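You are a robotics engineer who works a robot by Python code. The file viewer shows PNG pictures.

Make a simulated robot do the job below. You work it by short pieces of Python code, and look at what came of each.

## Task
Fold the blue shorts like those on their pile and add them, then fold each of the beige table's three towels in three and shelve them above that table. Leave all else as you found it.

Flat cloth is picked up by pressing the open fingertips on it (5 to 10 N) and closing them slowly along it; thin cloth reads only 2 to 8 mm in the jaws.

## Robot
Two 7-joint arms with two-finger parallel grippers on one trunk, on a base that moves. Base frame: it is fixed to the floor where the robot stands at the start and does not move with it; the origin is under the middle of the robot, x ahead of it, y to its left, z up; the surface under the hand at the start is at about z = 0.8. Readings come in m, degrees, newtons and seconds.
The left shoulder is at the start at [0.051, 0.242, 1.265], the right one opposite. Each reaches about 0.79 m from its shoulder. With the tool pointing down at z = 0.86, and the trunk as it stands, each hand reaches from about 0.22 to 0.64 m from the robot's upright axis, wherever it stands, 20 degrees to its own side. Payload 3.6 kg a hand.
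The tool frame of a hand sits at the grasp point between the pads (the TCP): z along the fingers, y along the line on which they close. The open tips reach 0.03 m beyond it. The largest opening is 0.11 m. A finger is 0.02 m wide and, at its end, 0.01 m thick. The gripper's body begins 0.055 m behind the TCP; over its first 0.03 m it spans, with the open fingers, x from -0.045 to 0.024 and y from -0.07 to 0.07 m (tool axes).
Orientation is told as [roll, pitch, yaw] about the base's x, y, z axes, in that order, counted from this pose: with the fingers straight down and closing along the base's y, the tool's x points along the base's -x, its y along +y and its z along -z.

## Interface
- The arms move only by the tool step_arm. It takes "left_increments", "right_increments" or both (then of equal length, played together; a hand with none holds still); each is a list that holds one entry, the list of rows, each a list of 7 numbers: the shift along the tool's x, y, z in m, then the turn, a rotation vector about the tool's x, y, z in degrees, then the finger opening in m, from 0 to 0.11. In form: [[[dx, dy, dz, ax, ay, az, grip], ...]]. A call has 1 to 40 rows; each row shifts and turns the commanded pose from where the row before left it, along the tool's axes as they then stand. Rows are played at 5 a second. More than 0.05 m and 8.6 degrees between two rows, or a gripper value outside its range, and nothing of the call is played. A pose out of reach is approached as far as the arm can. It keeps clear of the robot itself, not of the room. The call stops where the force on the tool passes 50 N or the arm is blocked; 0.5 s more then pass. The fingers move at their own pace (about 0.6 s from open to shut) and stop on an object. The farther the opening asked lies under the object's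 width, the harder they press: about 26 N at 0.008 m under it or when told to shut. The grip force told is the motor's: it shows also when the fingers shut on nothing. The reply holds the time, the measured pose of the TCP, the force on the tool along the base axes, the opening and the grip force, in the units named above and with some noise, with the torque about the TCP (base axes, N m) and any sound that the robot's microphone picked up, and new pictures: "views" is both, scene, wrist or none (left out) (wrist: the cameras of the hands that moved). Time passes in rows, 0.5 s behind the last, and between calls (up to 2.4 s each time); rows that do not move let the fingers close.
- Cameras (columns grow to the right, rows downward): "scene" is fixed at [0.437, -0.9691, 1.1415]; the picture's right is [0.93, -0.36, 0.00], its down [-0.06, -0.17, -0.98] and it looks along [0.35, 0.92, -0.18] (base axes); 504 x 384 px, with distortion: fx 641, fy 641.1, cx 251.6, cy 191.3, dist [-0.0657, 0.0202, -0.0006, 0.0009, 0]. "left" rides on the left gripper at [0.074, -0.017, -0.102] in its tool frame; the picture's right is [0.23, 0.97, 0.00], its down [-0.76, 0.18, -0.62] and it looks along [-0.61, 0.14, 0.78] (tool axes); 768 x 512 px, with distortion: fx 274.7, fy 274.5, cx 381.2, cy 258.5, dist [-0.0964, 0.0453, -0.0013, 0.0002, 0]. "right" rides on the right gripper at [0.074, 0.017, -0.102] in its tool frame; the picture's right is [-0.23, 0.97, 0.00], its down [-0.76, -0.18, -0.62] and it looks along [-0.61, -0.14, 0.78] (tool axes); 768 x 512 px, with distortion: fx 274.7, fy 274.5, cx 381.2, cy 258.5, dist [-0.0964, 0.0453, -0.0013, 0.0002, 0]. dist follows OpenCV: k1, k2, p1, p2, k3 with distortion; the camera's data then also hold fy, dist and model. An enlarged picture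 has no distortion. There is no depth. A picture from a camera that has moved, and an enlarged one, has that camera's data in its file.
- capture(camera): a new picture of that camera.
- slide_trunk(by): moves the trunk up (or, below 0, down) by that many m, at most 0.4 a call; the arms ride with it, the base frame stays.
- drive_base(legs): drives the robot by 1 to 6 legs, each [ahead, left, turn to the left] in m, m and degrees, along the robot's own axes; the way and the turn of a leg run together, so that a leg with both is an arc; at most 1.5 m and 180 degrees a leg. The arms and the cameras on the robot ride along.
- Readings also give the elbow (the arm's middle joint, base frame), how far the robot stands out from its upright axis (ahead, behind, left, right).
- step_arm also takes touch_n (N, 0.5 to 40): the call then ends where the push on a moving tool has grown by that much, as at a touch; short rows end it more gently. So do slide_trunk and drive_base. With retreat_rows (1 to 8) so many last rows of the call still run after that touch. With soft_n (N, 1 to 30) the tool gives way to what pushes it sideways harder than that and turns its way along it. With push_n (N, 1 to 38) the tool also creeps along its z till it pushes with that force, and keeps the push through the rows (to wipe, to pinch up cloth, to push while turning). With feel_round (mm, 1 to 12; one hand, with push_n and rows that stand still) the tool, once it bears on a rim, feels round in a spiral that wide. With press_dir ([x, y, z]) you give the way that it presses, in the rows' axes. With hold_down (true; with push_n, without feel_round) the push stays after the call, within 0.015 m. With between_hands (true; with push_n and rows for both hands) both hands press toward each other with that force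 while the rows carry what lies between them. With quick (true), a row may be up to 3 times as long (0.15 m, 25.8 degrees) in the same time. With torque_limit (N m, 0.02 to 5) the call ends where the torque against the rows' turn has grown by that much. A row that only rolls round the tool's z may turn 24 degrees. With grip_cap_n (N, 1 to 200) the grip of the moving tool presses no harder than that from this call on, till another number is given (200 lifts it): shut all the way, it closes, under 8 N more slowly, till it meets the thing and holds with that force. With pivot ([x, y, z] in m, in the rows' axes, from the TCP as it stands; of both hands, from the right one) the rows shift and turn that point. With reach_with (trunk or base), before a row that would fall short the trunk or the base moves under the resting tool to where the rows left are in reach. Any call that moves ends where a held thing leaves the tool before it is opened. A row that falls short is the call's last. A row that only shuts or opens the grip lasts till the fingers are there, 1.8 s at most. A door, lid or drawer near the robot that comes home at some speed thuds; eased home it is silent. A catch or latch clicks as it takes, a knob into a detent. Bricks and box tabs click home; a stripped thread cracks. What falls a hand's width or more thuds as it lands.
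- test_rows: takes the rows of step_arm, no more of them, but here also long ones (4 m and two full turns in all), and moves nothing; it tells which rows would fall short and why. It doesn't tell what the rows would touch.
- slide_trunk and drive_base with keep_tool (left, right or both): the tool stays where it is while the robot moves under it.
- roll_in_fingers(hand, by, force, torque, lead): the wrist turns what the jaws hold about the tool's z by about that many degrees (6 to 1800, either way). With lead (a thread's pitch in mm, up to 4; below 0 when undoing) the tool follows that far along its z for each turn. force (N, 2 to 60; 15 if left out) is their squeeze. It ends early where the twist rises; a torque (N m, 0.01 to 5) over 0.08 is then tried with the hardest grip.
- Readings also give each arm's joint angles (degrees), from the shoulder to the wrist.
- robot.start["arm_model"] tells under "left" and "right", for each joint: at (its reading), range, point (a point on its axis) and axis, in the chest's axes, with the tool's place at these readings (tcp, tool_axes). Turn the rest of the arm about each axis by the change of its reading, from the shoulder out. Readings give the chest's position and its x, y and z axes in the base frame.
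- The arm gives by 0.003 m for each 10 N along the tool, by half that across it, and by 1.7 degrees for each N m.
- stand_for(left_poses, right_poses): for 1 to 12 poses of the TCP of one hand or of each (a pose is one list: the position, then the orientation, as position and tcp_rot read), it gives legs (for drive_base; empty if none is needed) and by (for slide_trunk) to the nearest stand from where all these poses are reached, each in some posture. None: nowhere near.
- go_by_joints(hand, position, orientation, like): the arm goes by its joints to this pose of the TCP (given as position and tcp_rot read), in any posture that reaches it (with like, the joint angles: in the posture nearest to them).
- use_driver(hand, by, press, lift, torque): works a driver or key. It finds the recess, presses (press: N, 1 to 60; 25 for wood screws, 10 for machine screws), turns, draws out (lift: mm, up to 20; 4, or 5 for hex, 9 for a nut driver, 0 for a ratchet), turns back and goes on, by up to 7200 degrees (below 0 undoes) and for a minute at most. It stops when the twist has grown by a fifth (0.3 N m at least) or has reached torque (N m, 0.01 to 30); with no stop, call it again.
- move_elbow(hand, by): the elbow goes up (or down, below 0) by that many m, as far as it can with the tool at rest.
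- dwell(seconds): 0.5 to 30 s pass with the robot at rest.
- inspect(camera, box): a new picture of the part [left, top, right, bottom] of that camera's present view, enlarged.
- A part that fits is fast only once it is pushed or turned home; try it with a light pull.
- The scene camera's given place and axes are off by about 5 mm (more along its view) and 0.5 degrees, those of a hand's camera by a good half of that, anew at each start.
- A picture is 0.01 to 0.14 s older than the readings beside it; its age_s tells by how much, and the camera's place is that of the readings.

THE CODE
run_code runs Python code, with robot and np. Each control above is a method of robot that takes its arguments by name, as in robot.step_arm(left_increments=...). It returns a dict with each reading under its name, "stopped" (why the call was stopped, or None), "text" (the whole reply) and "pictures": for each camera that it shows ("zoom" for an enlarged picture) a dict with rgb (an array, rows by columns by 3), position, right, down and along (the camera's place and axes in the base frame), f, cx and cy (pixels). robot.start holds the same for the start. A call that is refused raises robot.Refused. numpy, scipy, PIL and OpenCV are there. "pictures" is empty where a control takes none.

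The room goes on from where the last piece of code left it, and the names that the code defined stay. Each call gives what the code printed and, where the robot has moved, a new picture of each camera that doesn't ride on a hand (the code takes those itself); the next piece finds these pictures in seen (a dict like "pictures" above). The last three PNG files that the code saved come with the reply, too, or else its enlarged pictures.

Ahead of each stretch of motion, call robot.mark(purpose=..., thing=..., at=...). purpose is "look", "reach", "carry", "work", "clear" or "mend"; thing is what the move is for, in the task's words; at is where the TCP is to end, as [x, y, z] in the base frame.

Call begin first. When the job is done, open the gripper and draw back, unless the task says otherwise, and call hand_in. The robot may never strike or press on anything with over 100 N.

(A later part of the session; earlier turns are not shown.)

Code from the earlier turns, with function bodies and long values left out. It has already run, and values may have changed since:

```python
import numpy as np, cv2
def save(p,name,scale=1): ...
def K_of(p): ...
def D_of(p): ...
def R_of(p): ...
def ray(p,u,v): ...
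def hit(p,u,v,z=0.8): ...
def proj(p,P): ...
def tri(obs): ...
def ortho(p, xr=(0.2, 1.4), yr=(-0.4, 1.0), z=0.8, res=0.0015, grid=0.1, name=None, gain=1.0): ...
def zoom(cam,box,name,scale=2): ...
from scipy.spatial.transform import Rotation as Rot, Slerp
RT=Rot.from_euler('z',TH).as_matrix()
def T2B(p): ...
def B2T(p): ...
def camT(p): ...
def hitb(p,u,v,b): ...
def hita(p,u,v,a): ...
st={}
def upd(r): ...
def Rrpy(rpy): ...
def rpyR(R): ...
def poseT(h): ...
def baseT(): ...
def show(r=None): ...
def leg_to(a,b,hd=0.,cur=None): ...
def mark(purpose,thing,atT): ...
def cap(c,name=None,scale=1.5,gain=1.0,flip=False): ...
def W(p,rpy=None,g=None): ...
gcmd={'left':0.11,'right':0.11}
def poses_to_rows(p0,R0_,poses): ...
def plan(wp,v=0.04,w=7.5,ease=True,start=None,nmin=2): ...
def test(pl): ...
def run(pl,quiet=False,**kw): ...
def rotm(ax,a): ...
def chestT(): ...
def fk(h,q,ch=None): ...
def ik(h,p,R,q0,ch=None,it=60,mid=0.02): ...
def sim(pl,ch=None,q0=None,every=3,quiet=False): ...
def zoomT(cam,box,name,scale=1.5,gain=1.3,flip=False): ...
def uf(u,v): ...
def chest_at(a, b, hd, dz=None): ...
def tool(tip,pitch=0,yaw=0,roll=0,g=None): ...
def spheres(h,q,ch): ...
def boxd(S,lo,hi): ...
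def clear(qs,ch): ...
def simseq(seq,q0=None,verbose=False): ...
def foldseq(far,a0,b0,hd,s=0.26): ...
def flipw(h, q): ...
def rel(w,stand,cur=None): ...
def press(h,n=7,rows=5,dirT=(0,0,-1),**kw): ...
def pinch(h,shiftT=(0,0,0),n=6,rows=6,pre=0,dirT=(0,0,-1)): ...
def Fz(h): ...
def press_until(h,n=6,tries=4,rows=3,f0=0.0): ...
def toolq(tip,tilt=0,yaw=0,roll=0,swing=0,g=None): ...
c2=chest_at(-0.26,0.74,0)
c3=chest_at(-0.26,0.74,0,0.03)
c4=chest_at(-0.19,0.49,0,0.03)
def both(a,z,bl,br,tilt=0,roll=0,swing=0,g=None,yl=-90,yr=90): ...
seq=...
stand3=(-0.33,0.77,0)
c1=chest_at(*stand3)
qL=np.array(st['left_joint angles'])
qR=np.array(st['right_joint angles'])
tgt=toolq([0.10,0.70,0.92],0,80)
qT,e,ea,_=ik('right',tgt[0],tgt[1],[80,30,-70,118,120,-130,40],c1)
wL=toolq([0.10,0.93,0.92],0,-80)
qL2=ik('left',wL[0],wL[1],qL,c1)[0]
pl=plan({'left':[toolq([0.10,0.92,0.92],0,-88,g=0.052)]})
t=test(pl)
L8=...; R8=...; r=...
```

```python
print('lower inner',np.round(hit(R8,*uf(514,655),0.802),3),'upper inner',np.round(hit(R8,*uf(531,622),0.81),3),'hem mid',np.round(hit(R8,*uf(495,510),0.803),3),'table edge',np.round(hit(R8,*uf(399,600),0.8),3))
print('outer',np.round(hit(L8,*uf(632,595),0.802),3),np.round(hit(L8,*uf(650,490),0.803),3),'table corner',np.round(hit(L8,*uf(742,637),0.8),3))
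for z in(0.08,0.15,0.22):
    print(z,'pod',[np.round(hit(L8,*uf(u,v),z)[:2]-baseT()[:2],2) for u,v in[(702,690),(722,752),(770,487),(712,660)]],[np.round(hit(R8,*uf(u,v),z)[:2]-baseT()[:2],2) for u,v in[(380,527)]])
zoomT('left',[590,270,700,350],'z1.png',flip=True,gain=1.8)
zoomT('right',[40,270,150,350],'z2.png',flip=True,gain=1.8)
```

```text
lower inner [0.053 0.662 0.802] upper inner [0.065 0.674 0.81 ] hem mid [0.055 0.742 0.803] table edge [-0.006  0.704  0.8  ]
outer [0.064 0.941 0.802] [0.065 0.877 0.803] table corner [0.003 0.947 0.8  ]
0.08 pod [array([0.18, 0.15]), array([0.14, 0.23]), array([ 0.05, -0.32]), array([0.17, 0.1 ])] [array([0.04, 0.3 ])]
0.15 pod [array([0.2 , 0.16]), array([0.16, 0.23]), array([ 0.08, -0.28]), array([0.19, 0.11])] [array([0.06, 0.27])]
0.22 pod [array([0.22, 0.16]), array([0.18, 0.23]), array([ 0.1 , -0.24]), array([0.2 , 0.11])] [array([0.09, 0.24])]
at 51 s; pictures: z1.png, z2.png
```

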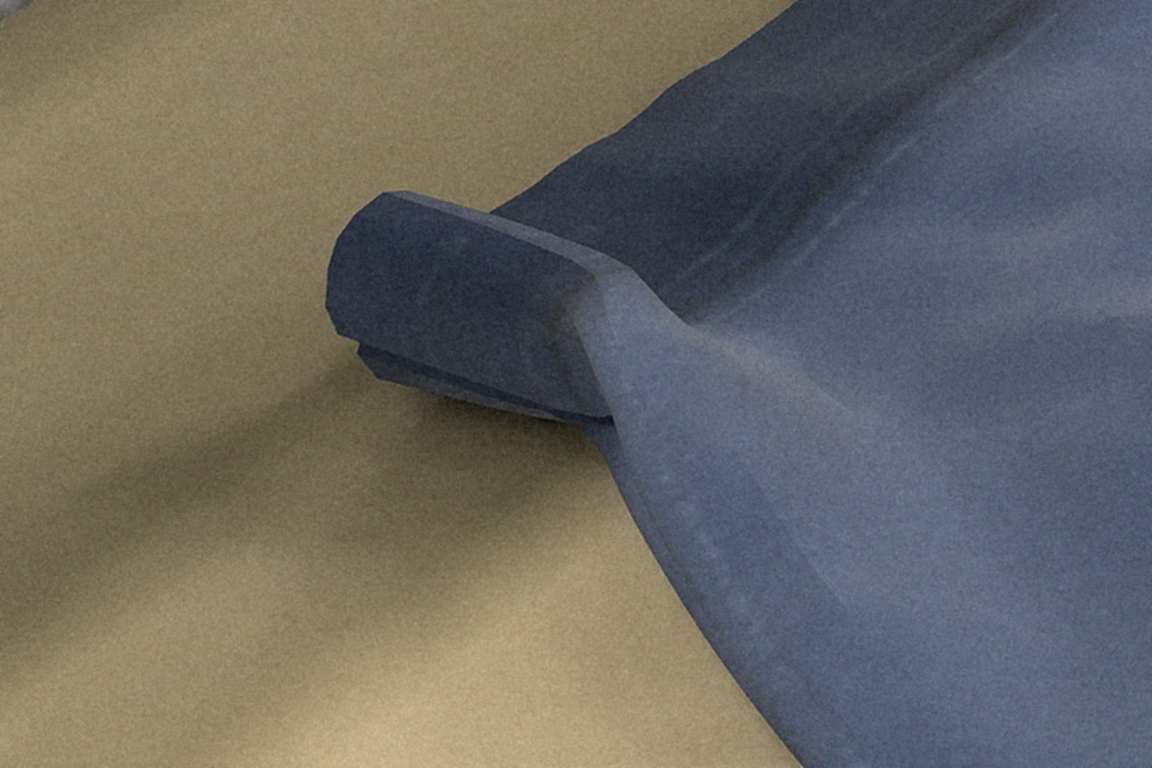

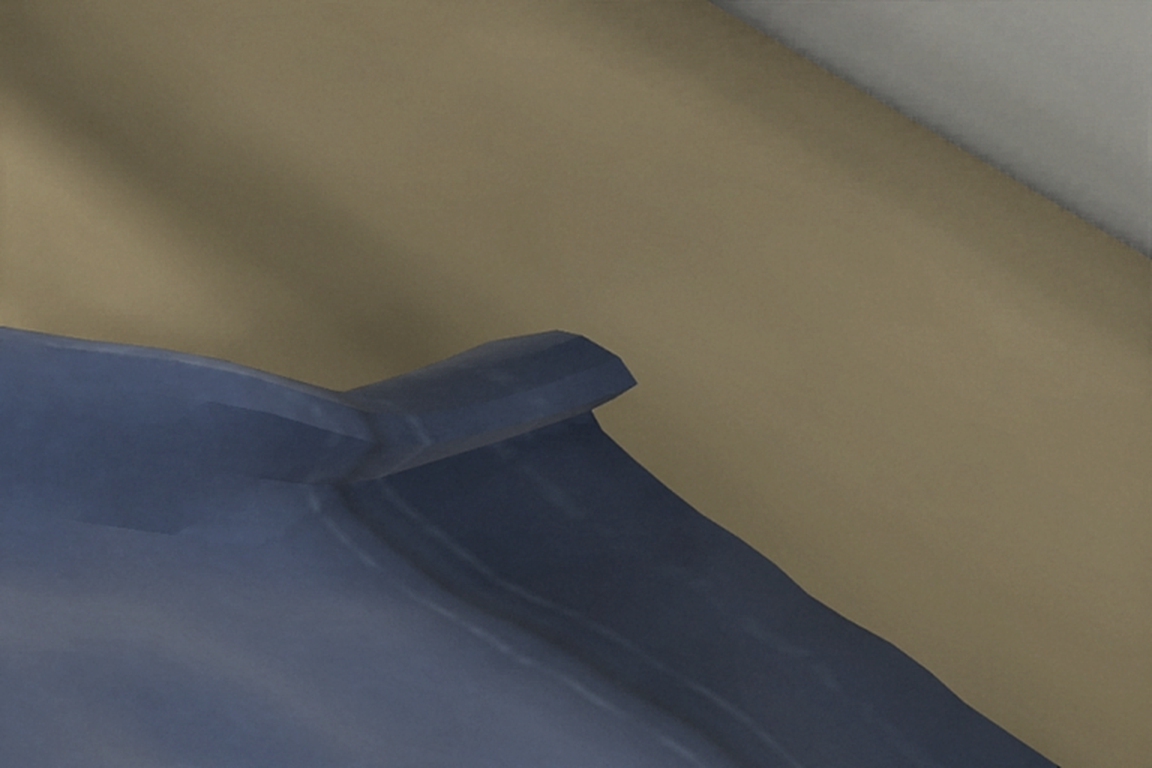

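```python
def press2(hs,n=6,tries=4,rows=3,first=5):
    f0={h:Fz(h) for h in hs}
    for i in range(tries):
        kw={h+'_increments':[[[0,0,0,0,0,0,gcmd[h]]]*(first if i==0 else rows)] for h in hs}
        r=upd(robot.step_arm(**kw,push_n=n))
        if all(Fz(h)-f0[h]>0.5*n for h in hs) or r['stopped']: break
    return r
def pinch2(sh,n=6,rows=6):
    kw={}
    for h,sT in sh.items():
        p,R=poseT(h); d=R.T@np.array(sT,float)/rows; g0=gcmd[h]
        kw[h+'_increments']=[[[float(d[0]),float(d[1]),float(d[2]),0,0,0,float(g0*(1-(i+1)/rows))] for i in range(rows)]+[[0,0,0,0,0,0,0.0]]]
    r=upd(robot.step_arm(**kw,push_n=n))
    for h in sh: gcmd[h]=0.0
    return r
mark('reach','blue shorts',[0.085,0.885,0.835])
pl=plan({'left':[toolq([0.086,0.888,0.86],0,-90,g=0.052),toolq([0.085,0.885,0.813],0,-90)],'right':[toolq([0.076,0.725,0.86],0,90,g=0.052),toolq([0.074,0.725,0.813],0,90)]},v=0.03)
r=run(pl,quiet=True)
r=press2(['left','right']); show(r)
L8=cap('left','l0.png',gain=1.4,flip=True)
if Fz('left')>3 and Fz('right')>3:
    mark('work','blue shorts',[0.095,0.885,0.835])
    r=pinch2({'left':(0.008,0,0),'right':(0.008,0,0)}); show(r)
L8=cap('left','l.png',gain=1.4,flip=True);R8=cap('right','r.png',gain=1.4,flip=True)
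```

```text
left [0.0846 0.8843 0.8358] [  0.6   0.  -89.9] gap 0.052 F [1.  0.7 4.8] gf 0.2 elb [-0.02  1.15  0.96] q [  62   29  -66  115  109 -134   34]
right [0.0738 0.7249 0.8326] [ 0.1  0.1 89.7] gap 0.052 F [-1.2 -0.5  6.6] gf 0.1 elb [0.03 0.44 1.01] q [  77   24  -84  112  107 -116   36]
base [-0.332  0.776  1.1  ] out [0.48, 0.31, 0.44, 0.4] chest [-0.264  0.776  1.135] pitch 11.4 trunk [-0.249, 0.514] t 55.6
  > left joints allow a turn about the tool's z of: [220.0, -150.0]
  > right joints allow a turn about the tool's z of: [140.0, -220.0]
left [0.0939 0.8847 0.8394] [  0.5  -0.4 -89.7] gap 0.0067 F [ 3.  -1.8  7.2] gf 16.5 elb [-0.02  1.15  0.96] q [  63   28  -65  113  110 -134   32]
right [0.0815 0.7254 0.8356] [-0.2  0.2 89.8] gap 0.0034 F [1.2 0.7 8.8] gf 25.8 elb [0.04 0.44 1.02] q [  78   24  -84  111  107 -116   35]
base [-0.333  0.776  1.1  ] out [0.49, 0.31, 0.44, 0.4] chest [-0.264  0.775  1.135] pitch 11.4 trunk [-0.249, 0.514] t 57.6
  > left joints allow a turn about the tool's z of: [210.0, -150.0]
  > right joints allow a turn about the tool's z of: [140.0, -220.0]
at 58 s; pictures: scene, l0.png, l.png, r.png
```

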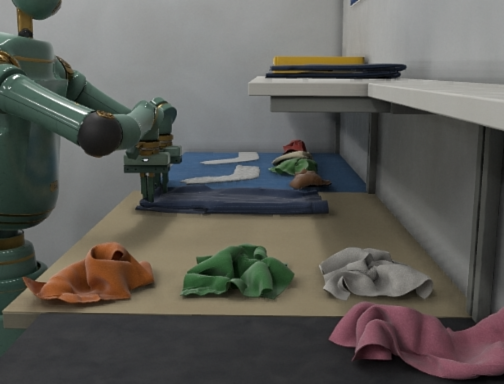

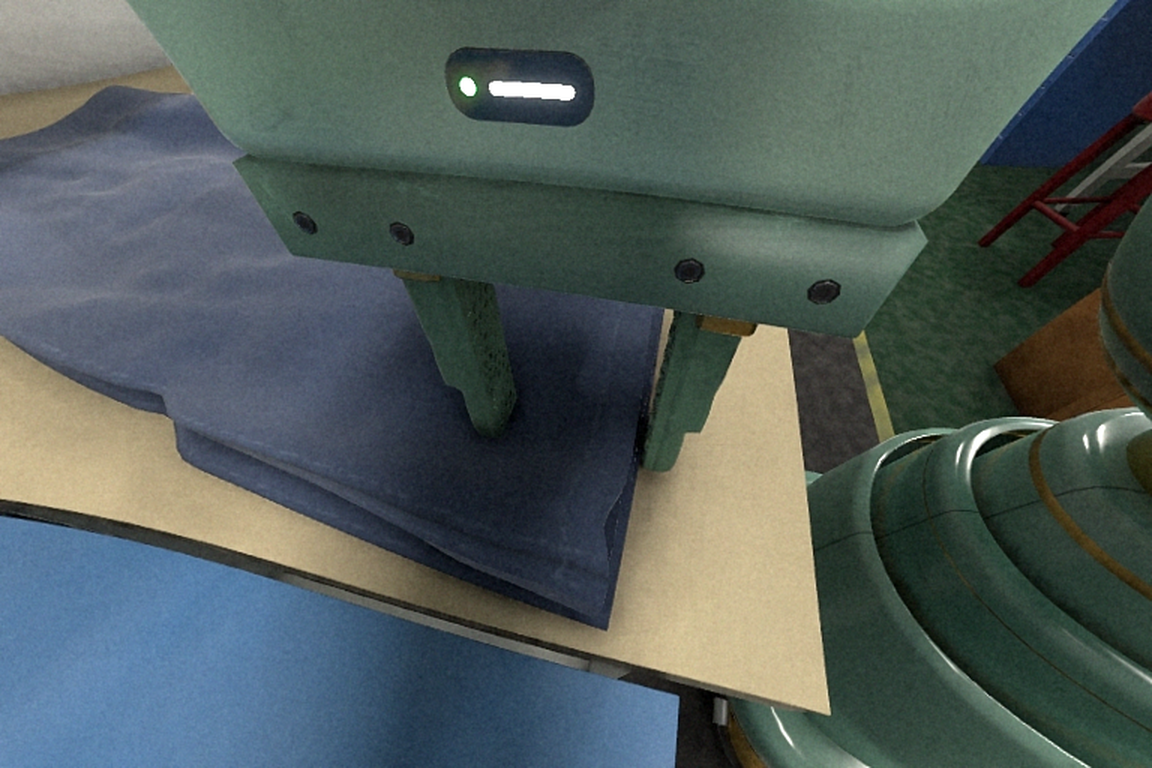

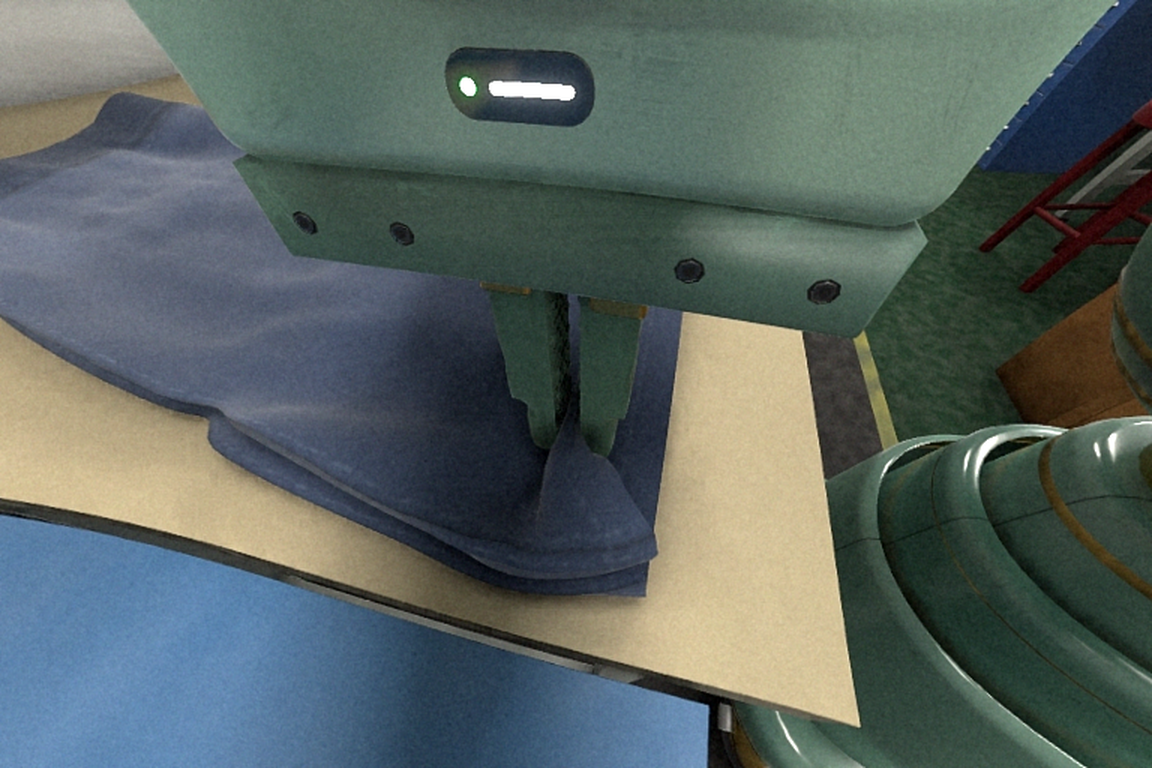

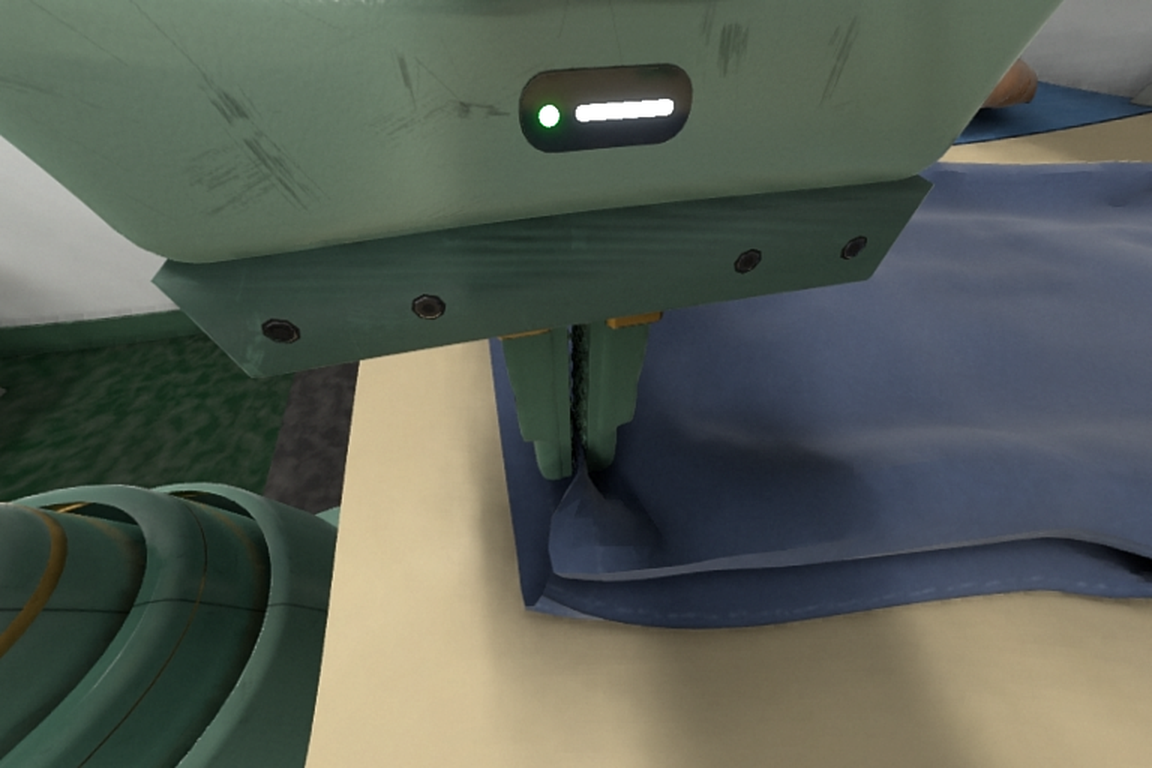

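```python
def shift(h,d,g=None):
    p,R=poseT(h); return (p+np.array(d,float),R,g)
pl=plan({h:[shift(h,[-0.01,0,0.001]),shift(h,[-0.135,0,0.001])] for h in('left','right')},v=0.02); t=test(pl)
if 'every row' in t:
    mark('work','blue shorts',[-0.04,0.885,0.84])
    r=run(pl)
    L8=cap('left','l.png',gain=1.4,flip=True);R8=cap('right','r.png',gain=1.4,flip=True)
    z=zoomT('scene',[40,130,300,260],'z1.png',scale=2,gain=1.6)
```

```text
9 rows: every row is in reach
left [-0.042   0.8848  0.8385] [  0.5  -0.1 -90.1] gap 0.0049 F [ 2.2 -3.6 -0.2] gf 26.2 elb [-0.03  1.17  0.96] q [  63   33  -79  139  109 -134   58]
right [-0.0533  0.725   0.8348] [ 0.1  0.  89.9] gap 0.0034 F [1.3 3.4 0.6] gf 26.1 elb [0.04 0.45 1.01] q [  78   22  -95  134  104 -117   63]
base [-0.333  0.776  1.1  ] out [0.44, 0.31, 0.45, 0.39] chest [-0.263  0.776  1.136] pitch 11.4 trunk [-0.249, 0.514] t 59.8
  > left joints allow a turn about the tool's z of: [240.0, -120.0]
  > right joints allow a turn about the tool's z of: [40.0, -230.0]
at 60 s; pictures: scene, l.png, r.png, z1.png
```

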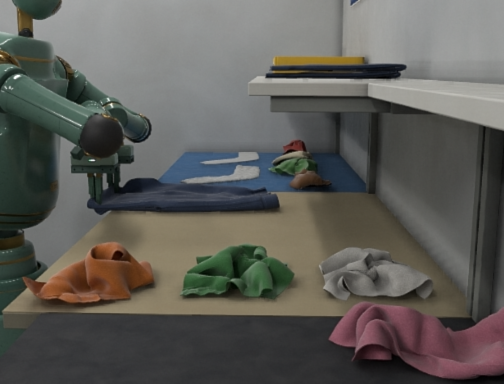

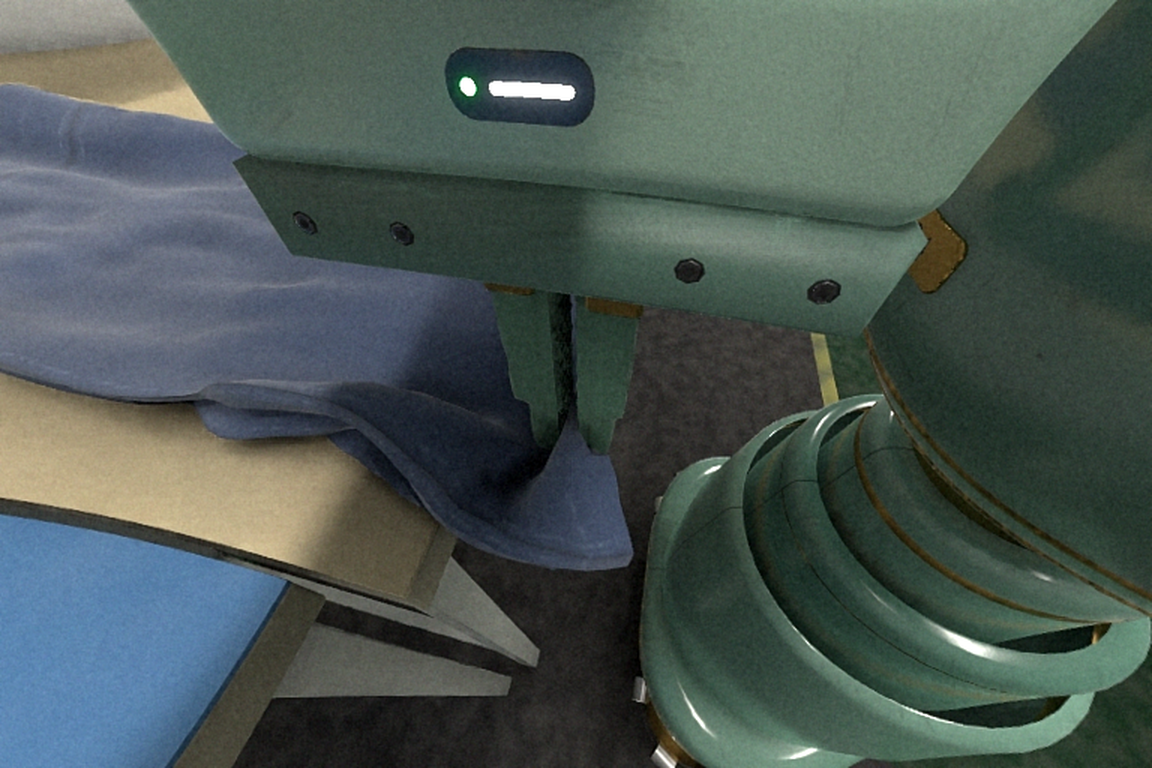

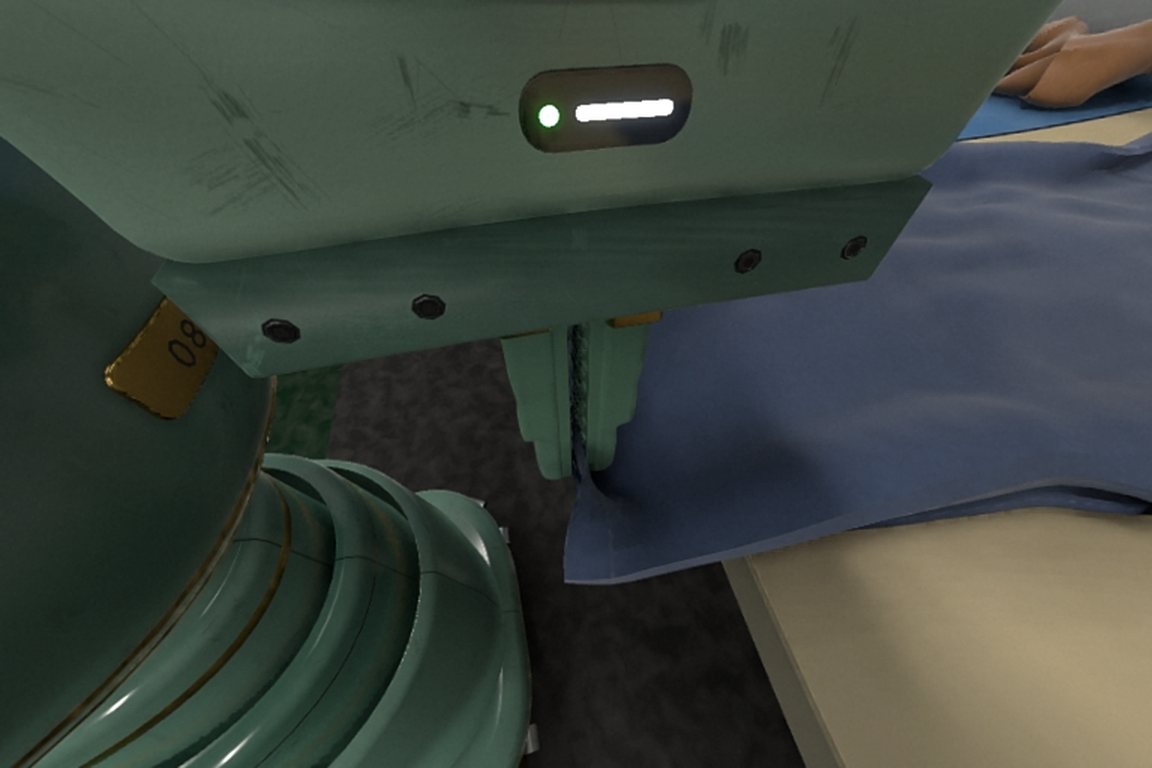

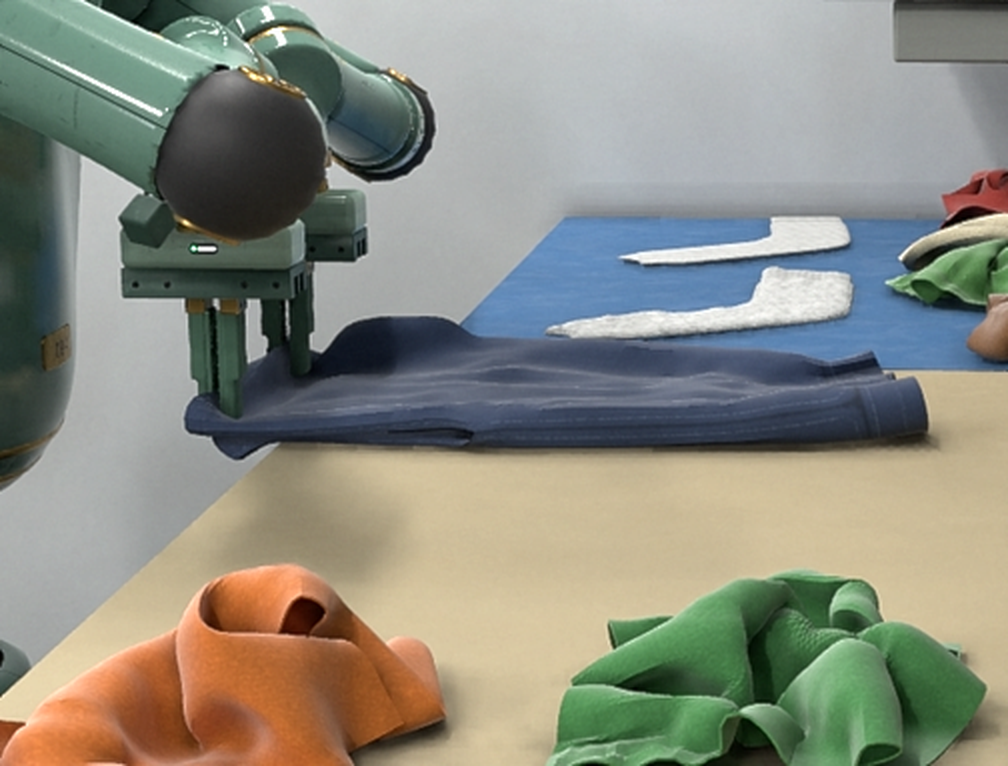

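```python
stand4=(-0.25,0.735,0)
pl=plan({h:[shift(h,[0,0,0.004],0.03),shift(h,[0.005,0,0.05],0.045),rel(both(0.34,0.875,0.795,0.665,22,12,g=0.05)[h],stand4)] for h in('left','right')},v=0.035); t=test(pl)
w,q=simseq([(chestT(),{h:pl[h][i] for h in pl}) for i in range(len(pl['left']))]); print(w)
print(simseq([(chest_at(*stand4),both(*x)) for x in[(0.34,0.875,0.795,0.665,22,12),(0.36,0.84,0.795,0.665,10,15),(0.372,0.82,0.795,0.665,0,15),(0.372,0.805,0.795,0.665,0,15)]],q0=q,verbose=True)[0])
if 'every row' in t:
    mark('clear','blue shorts',[0.33,0.8,0.9])
    r=run(pl,quiet=True)
    mark('reach','blue shorts',[0.33,0.8,0.9])
    r=upd(robot.drive_base(legs=[leg_to(*stand4)])); show(r)
    L9=cap('left','l.png',gain=1.5,flip=True);R9=cap('right','r.png',gain=1.5,flip=True)
    z=zoomT('scene',[90,60,350,240],'z1.png',scale=2,gain=1.6)
```

```text
14 rows: every row is in reach
{'err': 0.0, 'ang': 0.0, 'arms': 0.068, 'shelf': 0.122, 'table': 0.096, 'elbow': 96.133, 'lim': 2.11}
left [0.329 0.801 0.902] [ 78  25 -70  96  85 -98   7] e 0.000 elb [0.11 1.08 1.03]
right [0.329 0.659 0.902] [ 83  27 -76  96  86 -93   7] e 0.000 elb [0.11 0.37 1.05]
     {'arms': 0.083, 'shelf': 0.054, 'table': 0.126}
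left [0.355 0.803 0.869] [ 78  20 -68  77  96 -96  -9] e 0.000 elb [0.12 1.06 1.02]
right [0.355 0.657 0.869] [ 82  22 -74  77  98 -91 -10] e 0.000 elb [0.12 0.4  1.04]
     {'arms': 0.097, 'shelf': 0.019, 'table': 0.104}
left [0.372 0.803 0.849] [  80   12  -67   56  105 -100  -20] e 0.000 elb [0.13 1.01 1.03]
right [0.372 0.657 0.849] [ 83  14 -73  57 109 -97 -22] e 0.000 elb [0.13 0.44 1.04]
     {'arms': 0.098, 'shelf': 0.027, 'table': 0.093}
left [0.372 0.803 0.834] [ 79  12 -67  55 104 -99 -22] e 0.000 elb [0.13 1.01 1.02]
right [0.372 0.657 0.834] [ 81  13 -72  55 107 -95 -23] e 0.000 elb [0.13 0.45 1.03]
     {'arms': 0.098, 'shelf': 0.042, 'table': 0.078}
{'err': 0.0, 'ang': 0.0, 'arms': 0.083, 'shelf': 0.019, 'table': 0.078, 'elbow': 55.002, 'lim': 34.722}
left [0.3269 0.8037 0.8992] [ 21.5 -11.9 -89.4] gap 0.0482 F [ 0.1  0.5 -0.9] gf 0.1 elb [0.09 1.05 0.96] q [  63   17  -48   96   80 -117    4]
right [0.3268 0.6599 0.9003] [-21.7 -11.9  89.9] gap 0.0486 F [-0.1 -0.   0. ] gf 0.1 elb [0.11 0.38 1.02] q [  76   25  -67   97   85 -100    6]
base [-0.256  0.734  0.4  ] out [0.62, 0.3, 0.38, 0.42] chest [-0.182  0.733  1.135] pitch 11.5 trunk [-0.248, 0.515] t 64.9
at 65 s; pictures: scene, l.png, r.png, z1.png
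```

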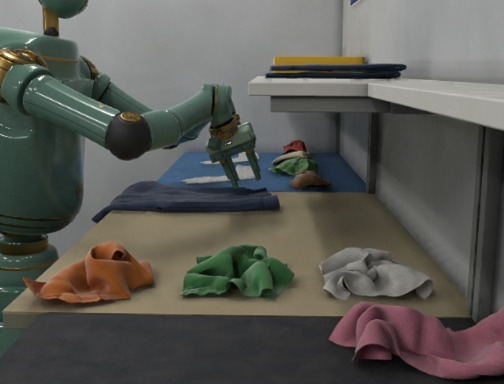

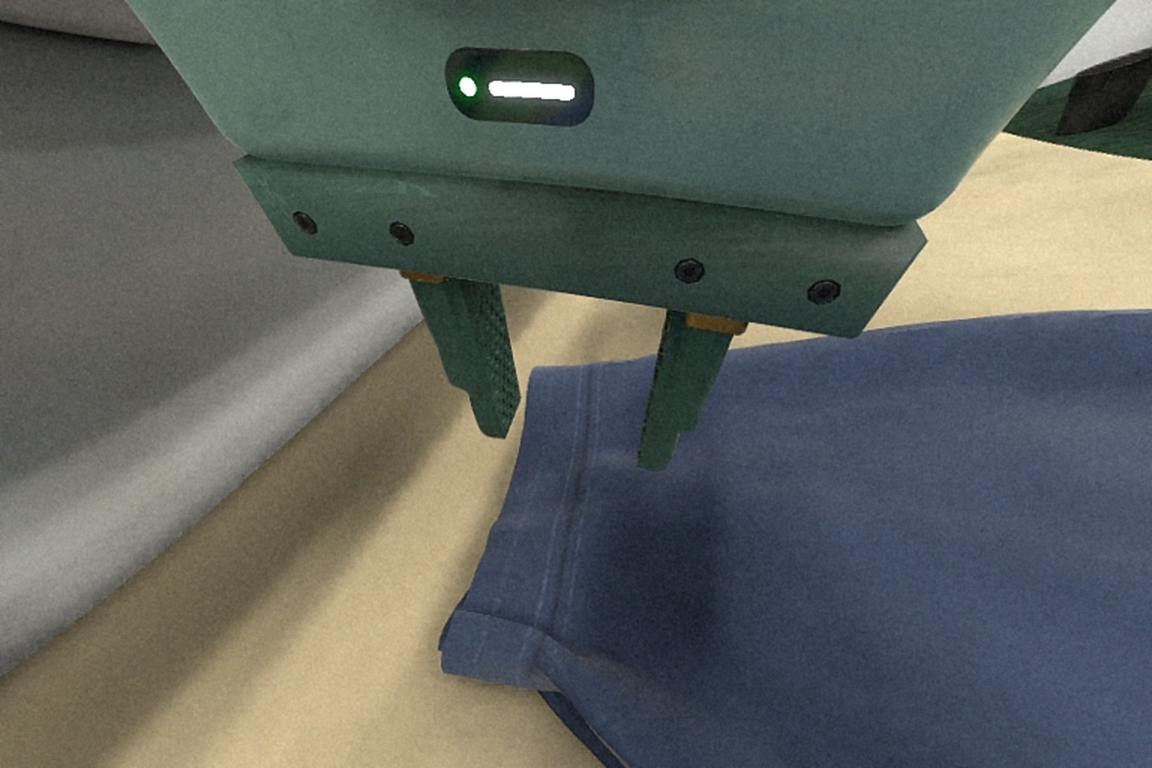

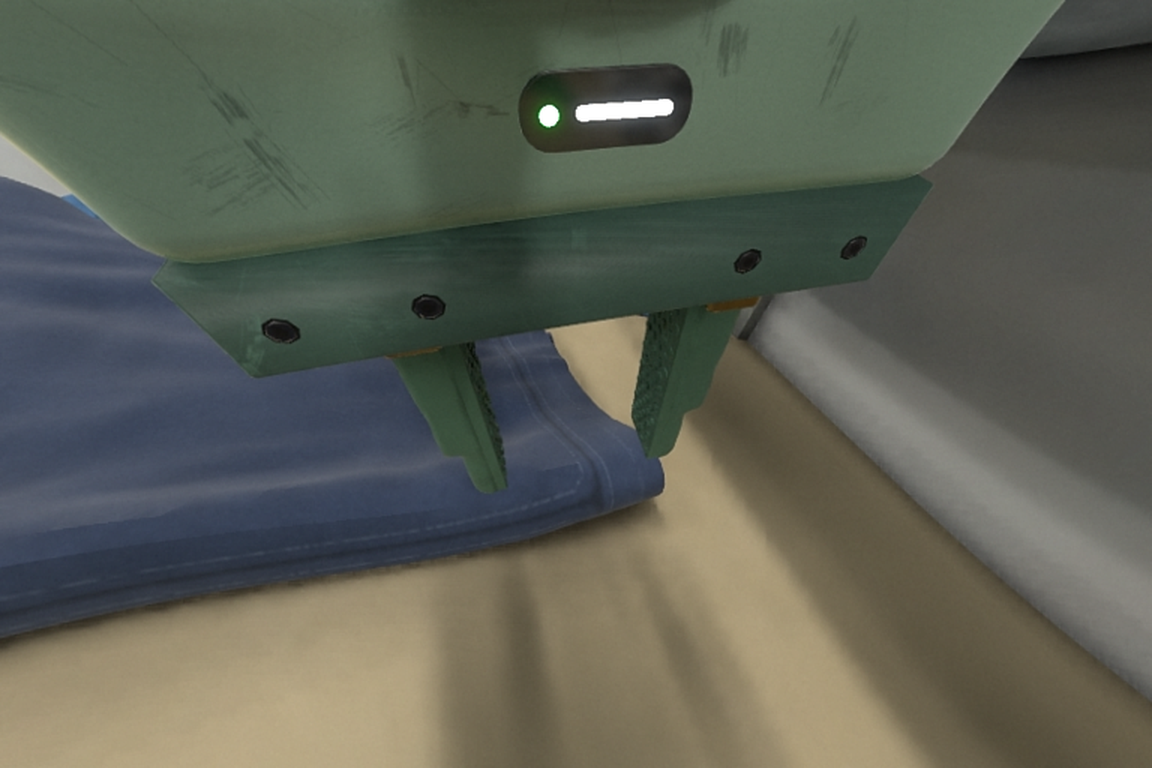

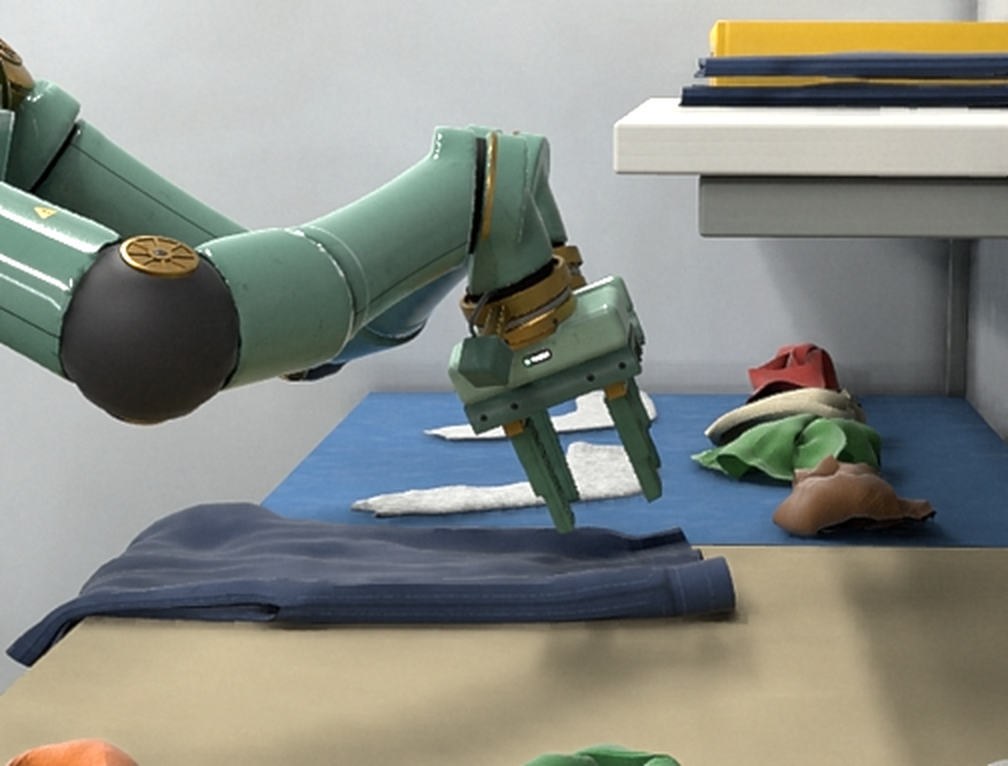

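```python
for nm,(u,v),z in [('top edge mid',(492,530),0.812),('edge near fold',(531,369),0.822),('lip inner back',(460,608),0.818),('lip inner front',(553,637),0.818),('lip outer back',(441,668),0.812),('lip outer front',(540,689),0.812),('lower corner',(438,648),0.803)]:
    print(nm,np.round(hit(L9,*uf(u,v),z),3))
for nm,(u,v),z in [('fold end',(663,490),0.808),('edge',(590,398),0.812),('edge2',(560,355),0.812),('fold side',(530,538),0.802),('fold side',(250,590),0.802)]:
    print(nm,np.round(hit(R9,*uf(u,v),z),3))
zoomT('left',[380,40,530,140],'z1.png',flip=True,gain=1.8)
```

```text
top edge mid [0.407 0.802 0.812]
edge near fold [0.437 0.674 0.822]
lip inner back [0.397 0.844 0.818]
lip inner front [0.351 0.846 0.818]
lip outer back [0.397 0.865 0.812]
lip outer front [0.353 0.862 0.812]
lower corner [0.41  0.857 0.803]
fold end [0.423 0.69  0.808]
edge [0.402 0.768 0.812]
edge2 [0.394 0.819 0.812]
fold side [0.339 0.672 0.802]
fold side [0.231 0.661 0.802]
at 65 s; pictures: z1.png
```

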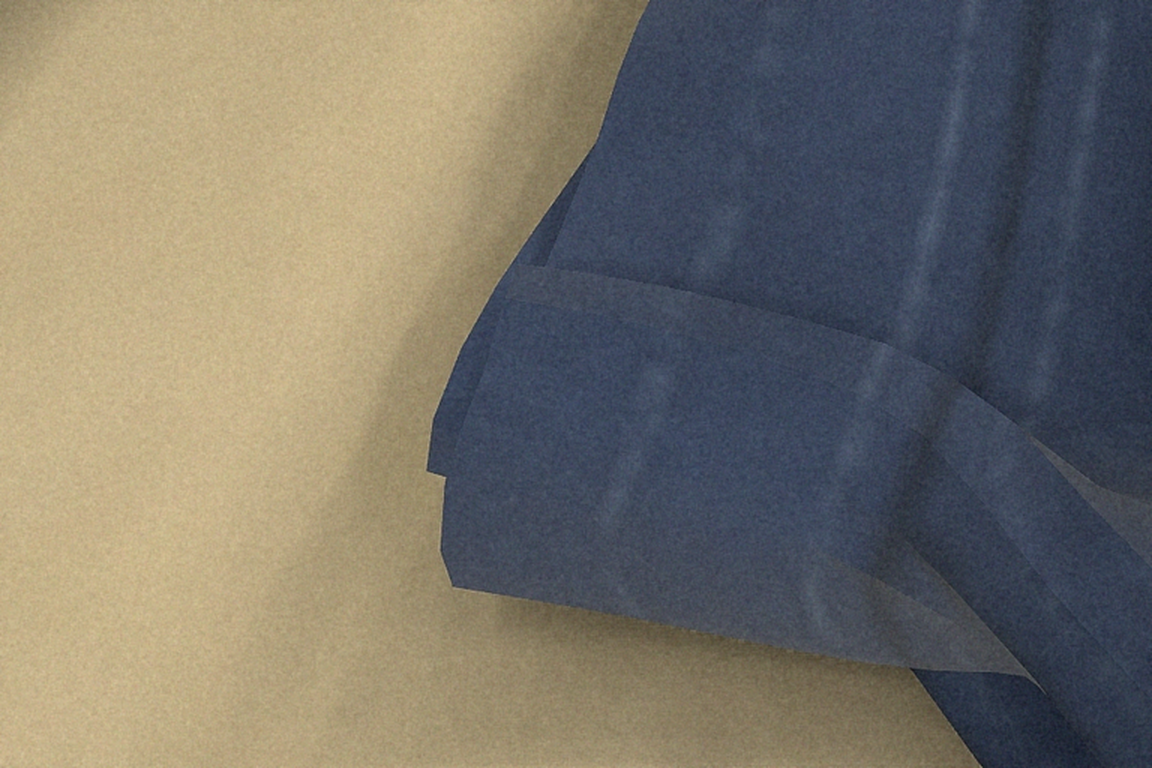

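```python
def spin(w,deg):
    tip=w[0]+0.03*w[1][:,2]; R=Rot.from_euler('z',deg,degrees=True).as_matrix()@w[1]; return (tip-0.03*R[:,2],R,w[2])
wl=[spin(toolq([0.358,0.817,0.842],11,-90,-13),6),spin(toolq([0.368,0.821,0.822],2,-90,-13),8),spin(toolq([0.368,0.821,0.814],0,-90,-13),8)]
wr=[spin(toolq([0.372,0.70,0.845],13,90,13),6),spin(toolq([0.386,0.709,0.823],2,90,13),8),spin(toolq([0.386,0.709,0.814],0,90,13),8)]
pl=plan({'left':wl,'right':wr},v=0.02,w=5); t=test(pl)
w,q=simseq([(chestT(),{h:pl[h][i] for h in pl}) for i in range(len(pl['left']))]); print(w)
if 'every row' in t and w['shelf']>0.012:
    mark('reach','blue shorts',[0.368,0.828,0.836])
    r=run(pl); 
    L9=cap('left','l.png',gain=1.6,flip=True);R9=cap('right','r.png',gain=1.6,flip=True)
    z=zoomT('scene',[160,70,330,230],'z1.png',scale=2,gain=1.6)
```

```text
8 rows: every row is in reach
{'err': 0.0, 'ang': 0.001, 'arms': 0.074, 'shelf': 0.011, 'table': 0.088, 'elbow': 34.846, 'lim': 21.276}
at 65 s; pictures: scene
```

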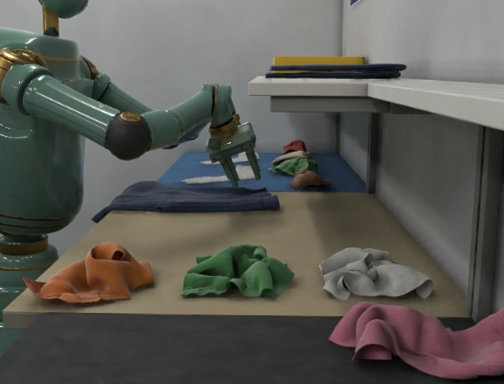

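```python
wl=[spin(toolq([0.355,0.817,0.84],15,-90,-20),5),spin(toolq([0.368,0.821,0.822],5,-90,-22),8),spin(toolq([0.368,0.821,0.816],0,-90,-22),8)]
wr=[spin(toolq([0.368,0.70,0.842],17,90,20),5),spin(toolq([0.385,0.709,0.823],6,90,22),8),spin(toolq([0.386,0.709,0.816],0,90,22),8)]
pl=plan({'left':wl,'right':wr},v=0.02,w=5); t=test(pl)
w,q=simseq([(chestT(),{h:pl[h][i] for h in pl}) for i in range(len(pl['left']))]); print(w)
if 'every row' in t and w['shelf']>0.022:
    mark('reach','blue shorts',[0.368,0.828,0.836])
    r=run(pl); 
    L9=cap('left','l.png',gain=1.6,flip=True);R9=cap('right','r.png',gain=1.6,flip=True)
    z=zoomT('scene',[160,70,330,230],'z1.png',scale=2,gain=1.6)
```

```text
9 rows: every row is in reach
{'err': 0.0, 'ang': 0.001, 'arms': 0.087, 'shelf': 0.024, 'table': 0.085, 'elbow': 37.141, 'lim': 24.91}
left [0.3656 0.833  0.844 ] [  0.  -22.  -81.9] gap 0.0482 F [-0.4 -0.3  0. ] gf 0.1 elb [0.1  1.03 0.97] q [  66   13  -40   65   93 -110  -14]
right [0.386  0.6982 0.8449] [  0.  -22.1  98. ] gap 0.0486 F [-0.1 -0.   0.4] gf 0.1 elb [0.13 0.51 1.03] q [  81    2  -59   38  105 -100  -39]
base [-0.256  0.734  0.4  ] out [0.71, 0.3, 0.37, 0.31] chest [-0.184  0.733  1.135] pitch 11.5 trunk [-0.248, 0.515] t 67.2
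  > left joints allow a turn about the tool's z of: [150.0, -180.0]
  > right joints allow a turn about the tool's z of: [210.0, -130.0]
at 67 s; pictures: scene, l.png, r.png, z1.png
```

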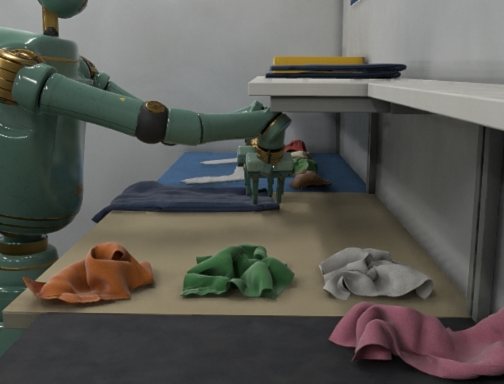

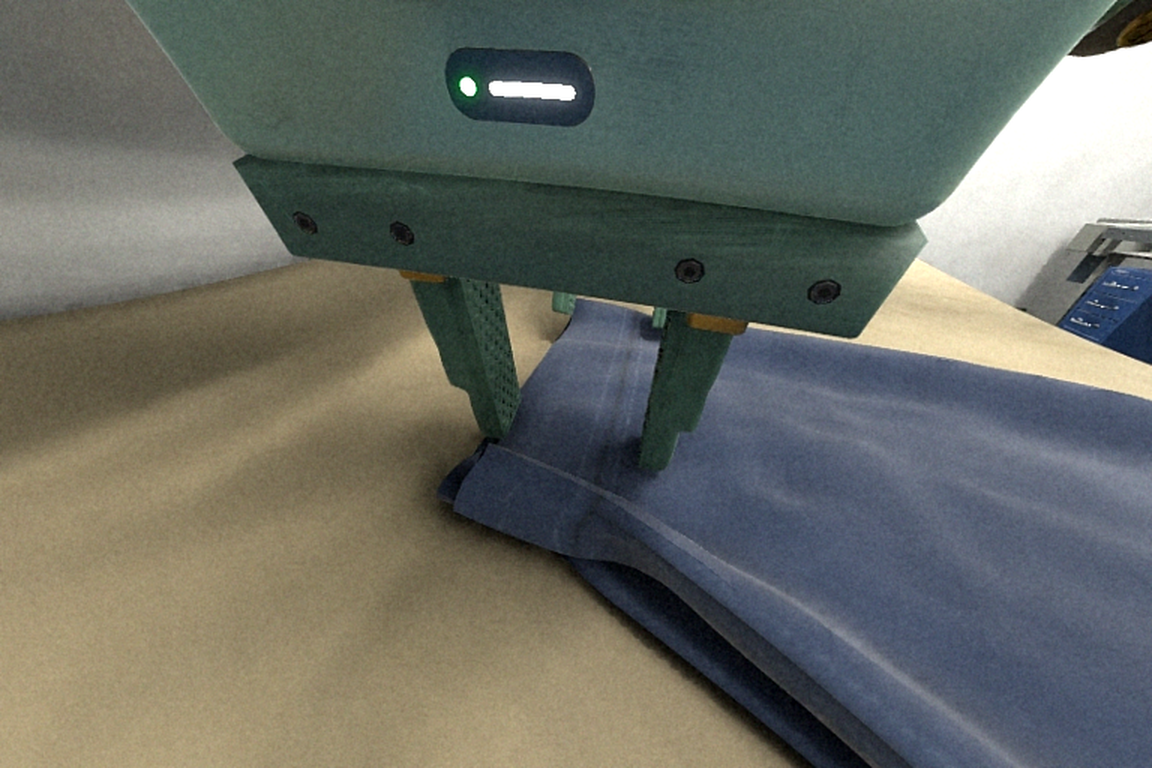

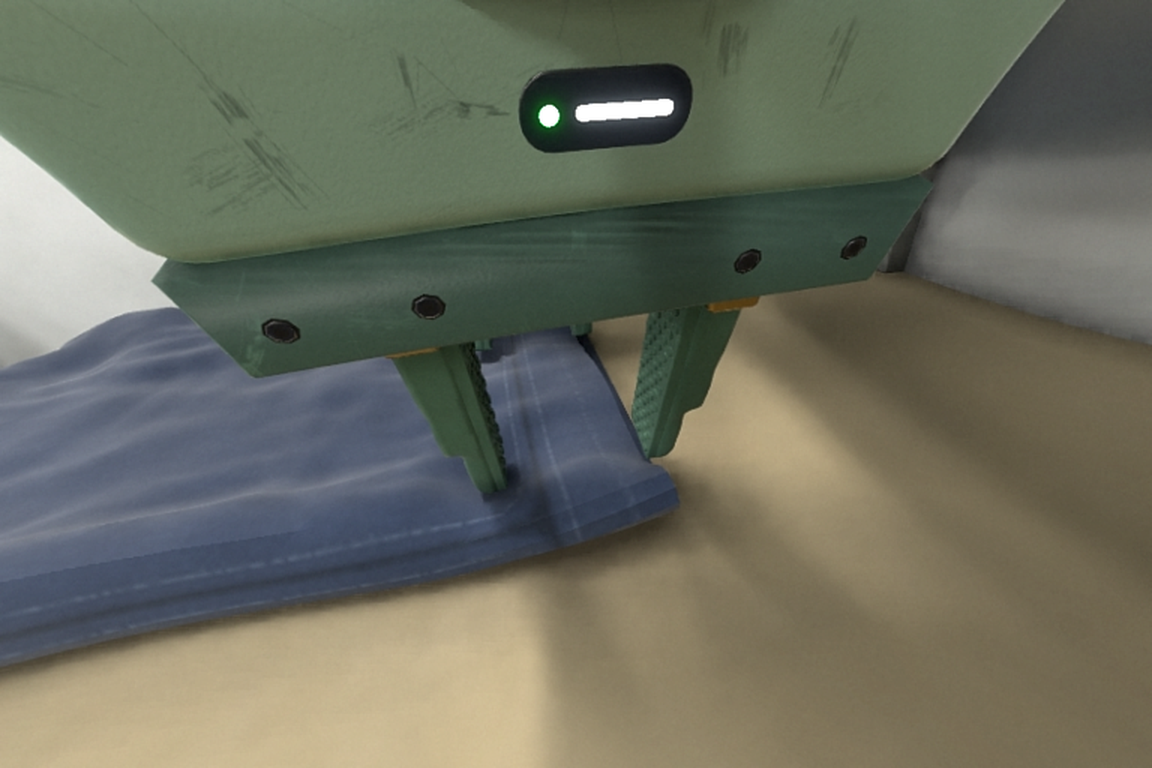

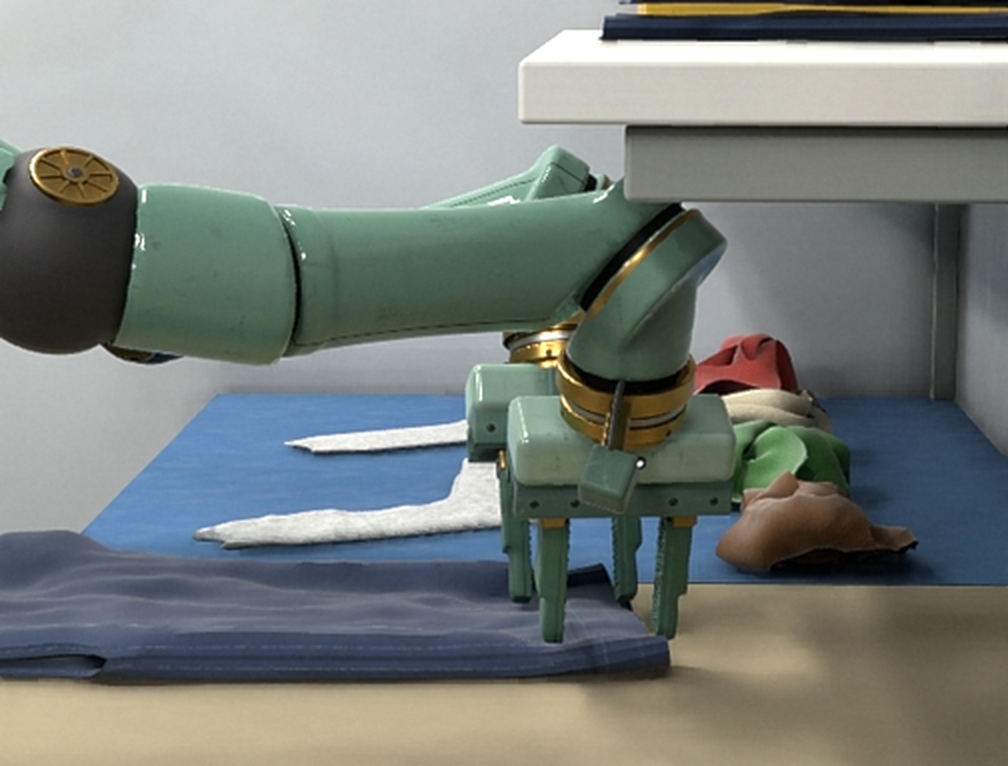

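```python
u=np.array([np.cos(np.radians(8)),np.sin(np.radians(8)),0])
pl=plan({h:[shift(h,-0.008*u+[0,0,0.001]),shift(h,-0.014*u+[0,0,-0.001]),shift(h,-0.014*u+[0,0,-0.005])] for h in('left','right')},v=0.008)
r=run(pl,quiet=True)
r=press2(['left','right'],n=7,first=3); show(r)
L9=cap('left','l0.png',gain=1.6,flip=True)
if Fz('left')>3 and Fz('right')>3:
    mark('work','blue shorts',[0.355,0.828,0.836])
    r=pinch2({'left':(0,0,0),'right':(0,0,0)},n=7,rows=7); show(r)
L9=cap('left','l.png',gain=1.6,flip=True);R9=cap('right','r.png',gain=1.6,flip=True)
```

```text
left [0.3515 0.8301 0.8377] [  0.5 -21.9 -81.9] gap 0.0484 F [0.  2.6 5.7] gf 0.3 elb [0.09 1.04 0.96] q [  63   14  -41   70   93 -110  -12]
right [0.3717 0.6994 0.8338] [  0. -22.  98.] gap 0.0486 F [ 1.3 -2.4  5.8] gf 0.0 elb [0.13 0.49 1.02] q [ 78   5 -59  46 104 -99 -35]
base [-0.256  0.734  0.4  ] out [0.7, 0.3, 0.38, 0.32] chest [-0.185  0.733  1.135] pitch 11.4 trunk [-0.248, 0.515] t 71.0
  > left joints allow a turn about the tool's z of: [160.0, -180.0]
  > right joints allow a turn about the tool's z of: [210.0, -130.0]
left [0.3517 0.8288 0.8376] [  0.3 -22.1 -82.2] gap 0.0065 F [0.4 1.1 7.6] gf 2.6 elb [0.09 1.03 0.96] q [  64   14  -41   70   93 -110  -12]
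right [0.3709 0.7005 0.834 ] [  0.1 -22.3  98. ] gap 0.0112 F [-3.7 -0.3  7.6] gf 26.0 elb [0.13 0.49 1.02] q [ 78   5 -59  45 104 -99 -36]
base [-0.256  0.734  0.4  ] out [0.7, 0.3, 0.38, 0.32] chest [-0.186  0.734  1.135] pitch 11.4 trunk [-0.248, 0.515] t 77.7
  > left joints allow a turn about the tool's z of: [160.0, -180.0]
  > right joints allow a turn about the tool's z of: [210.0, -130.0]
at 78 s; pictures: scene, l0.png, l.png, r.png
```

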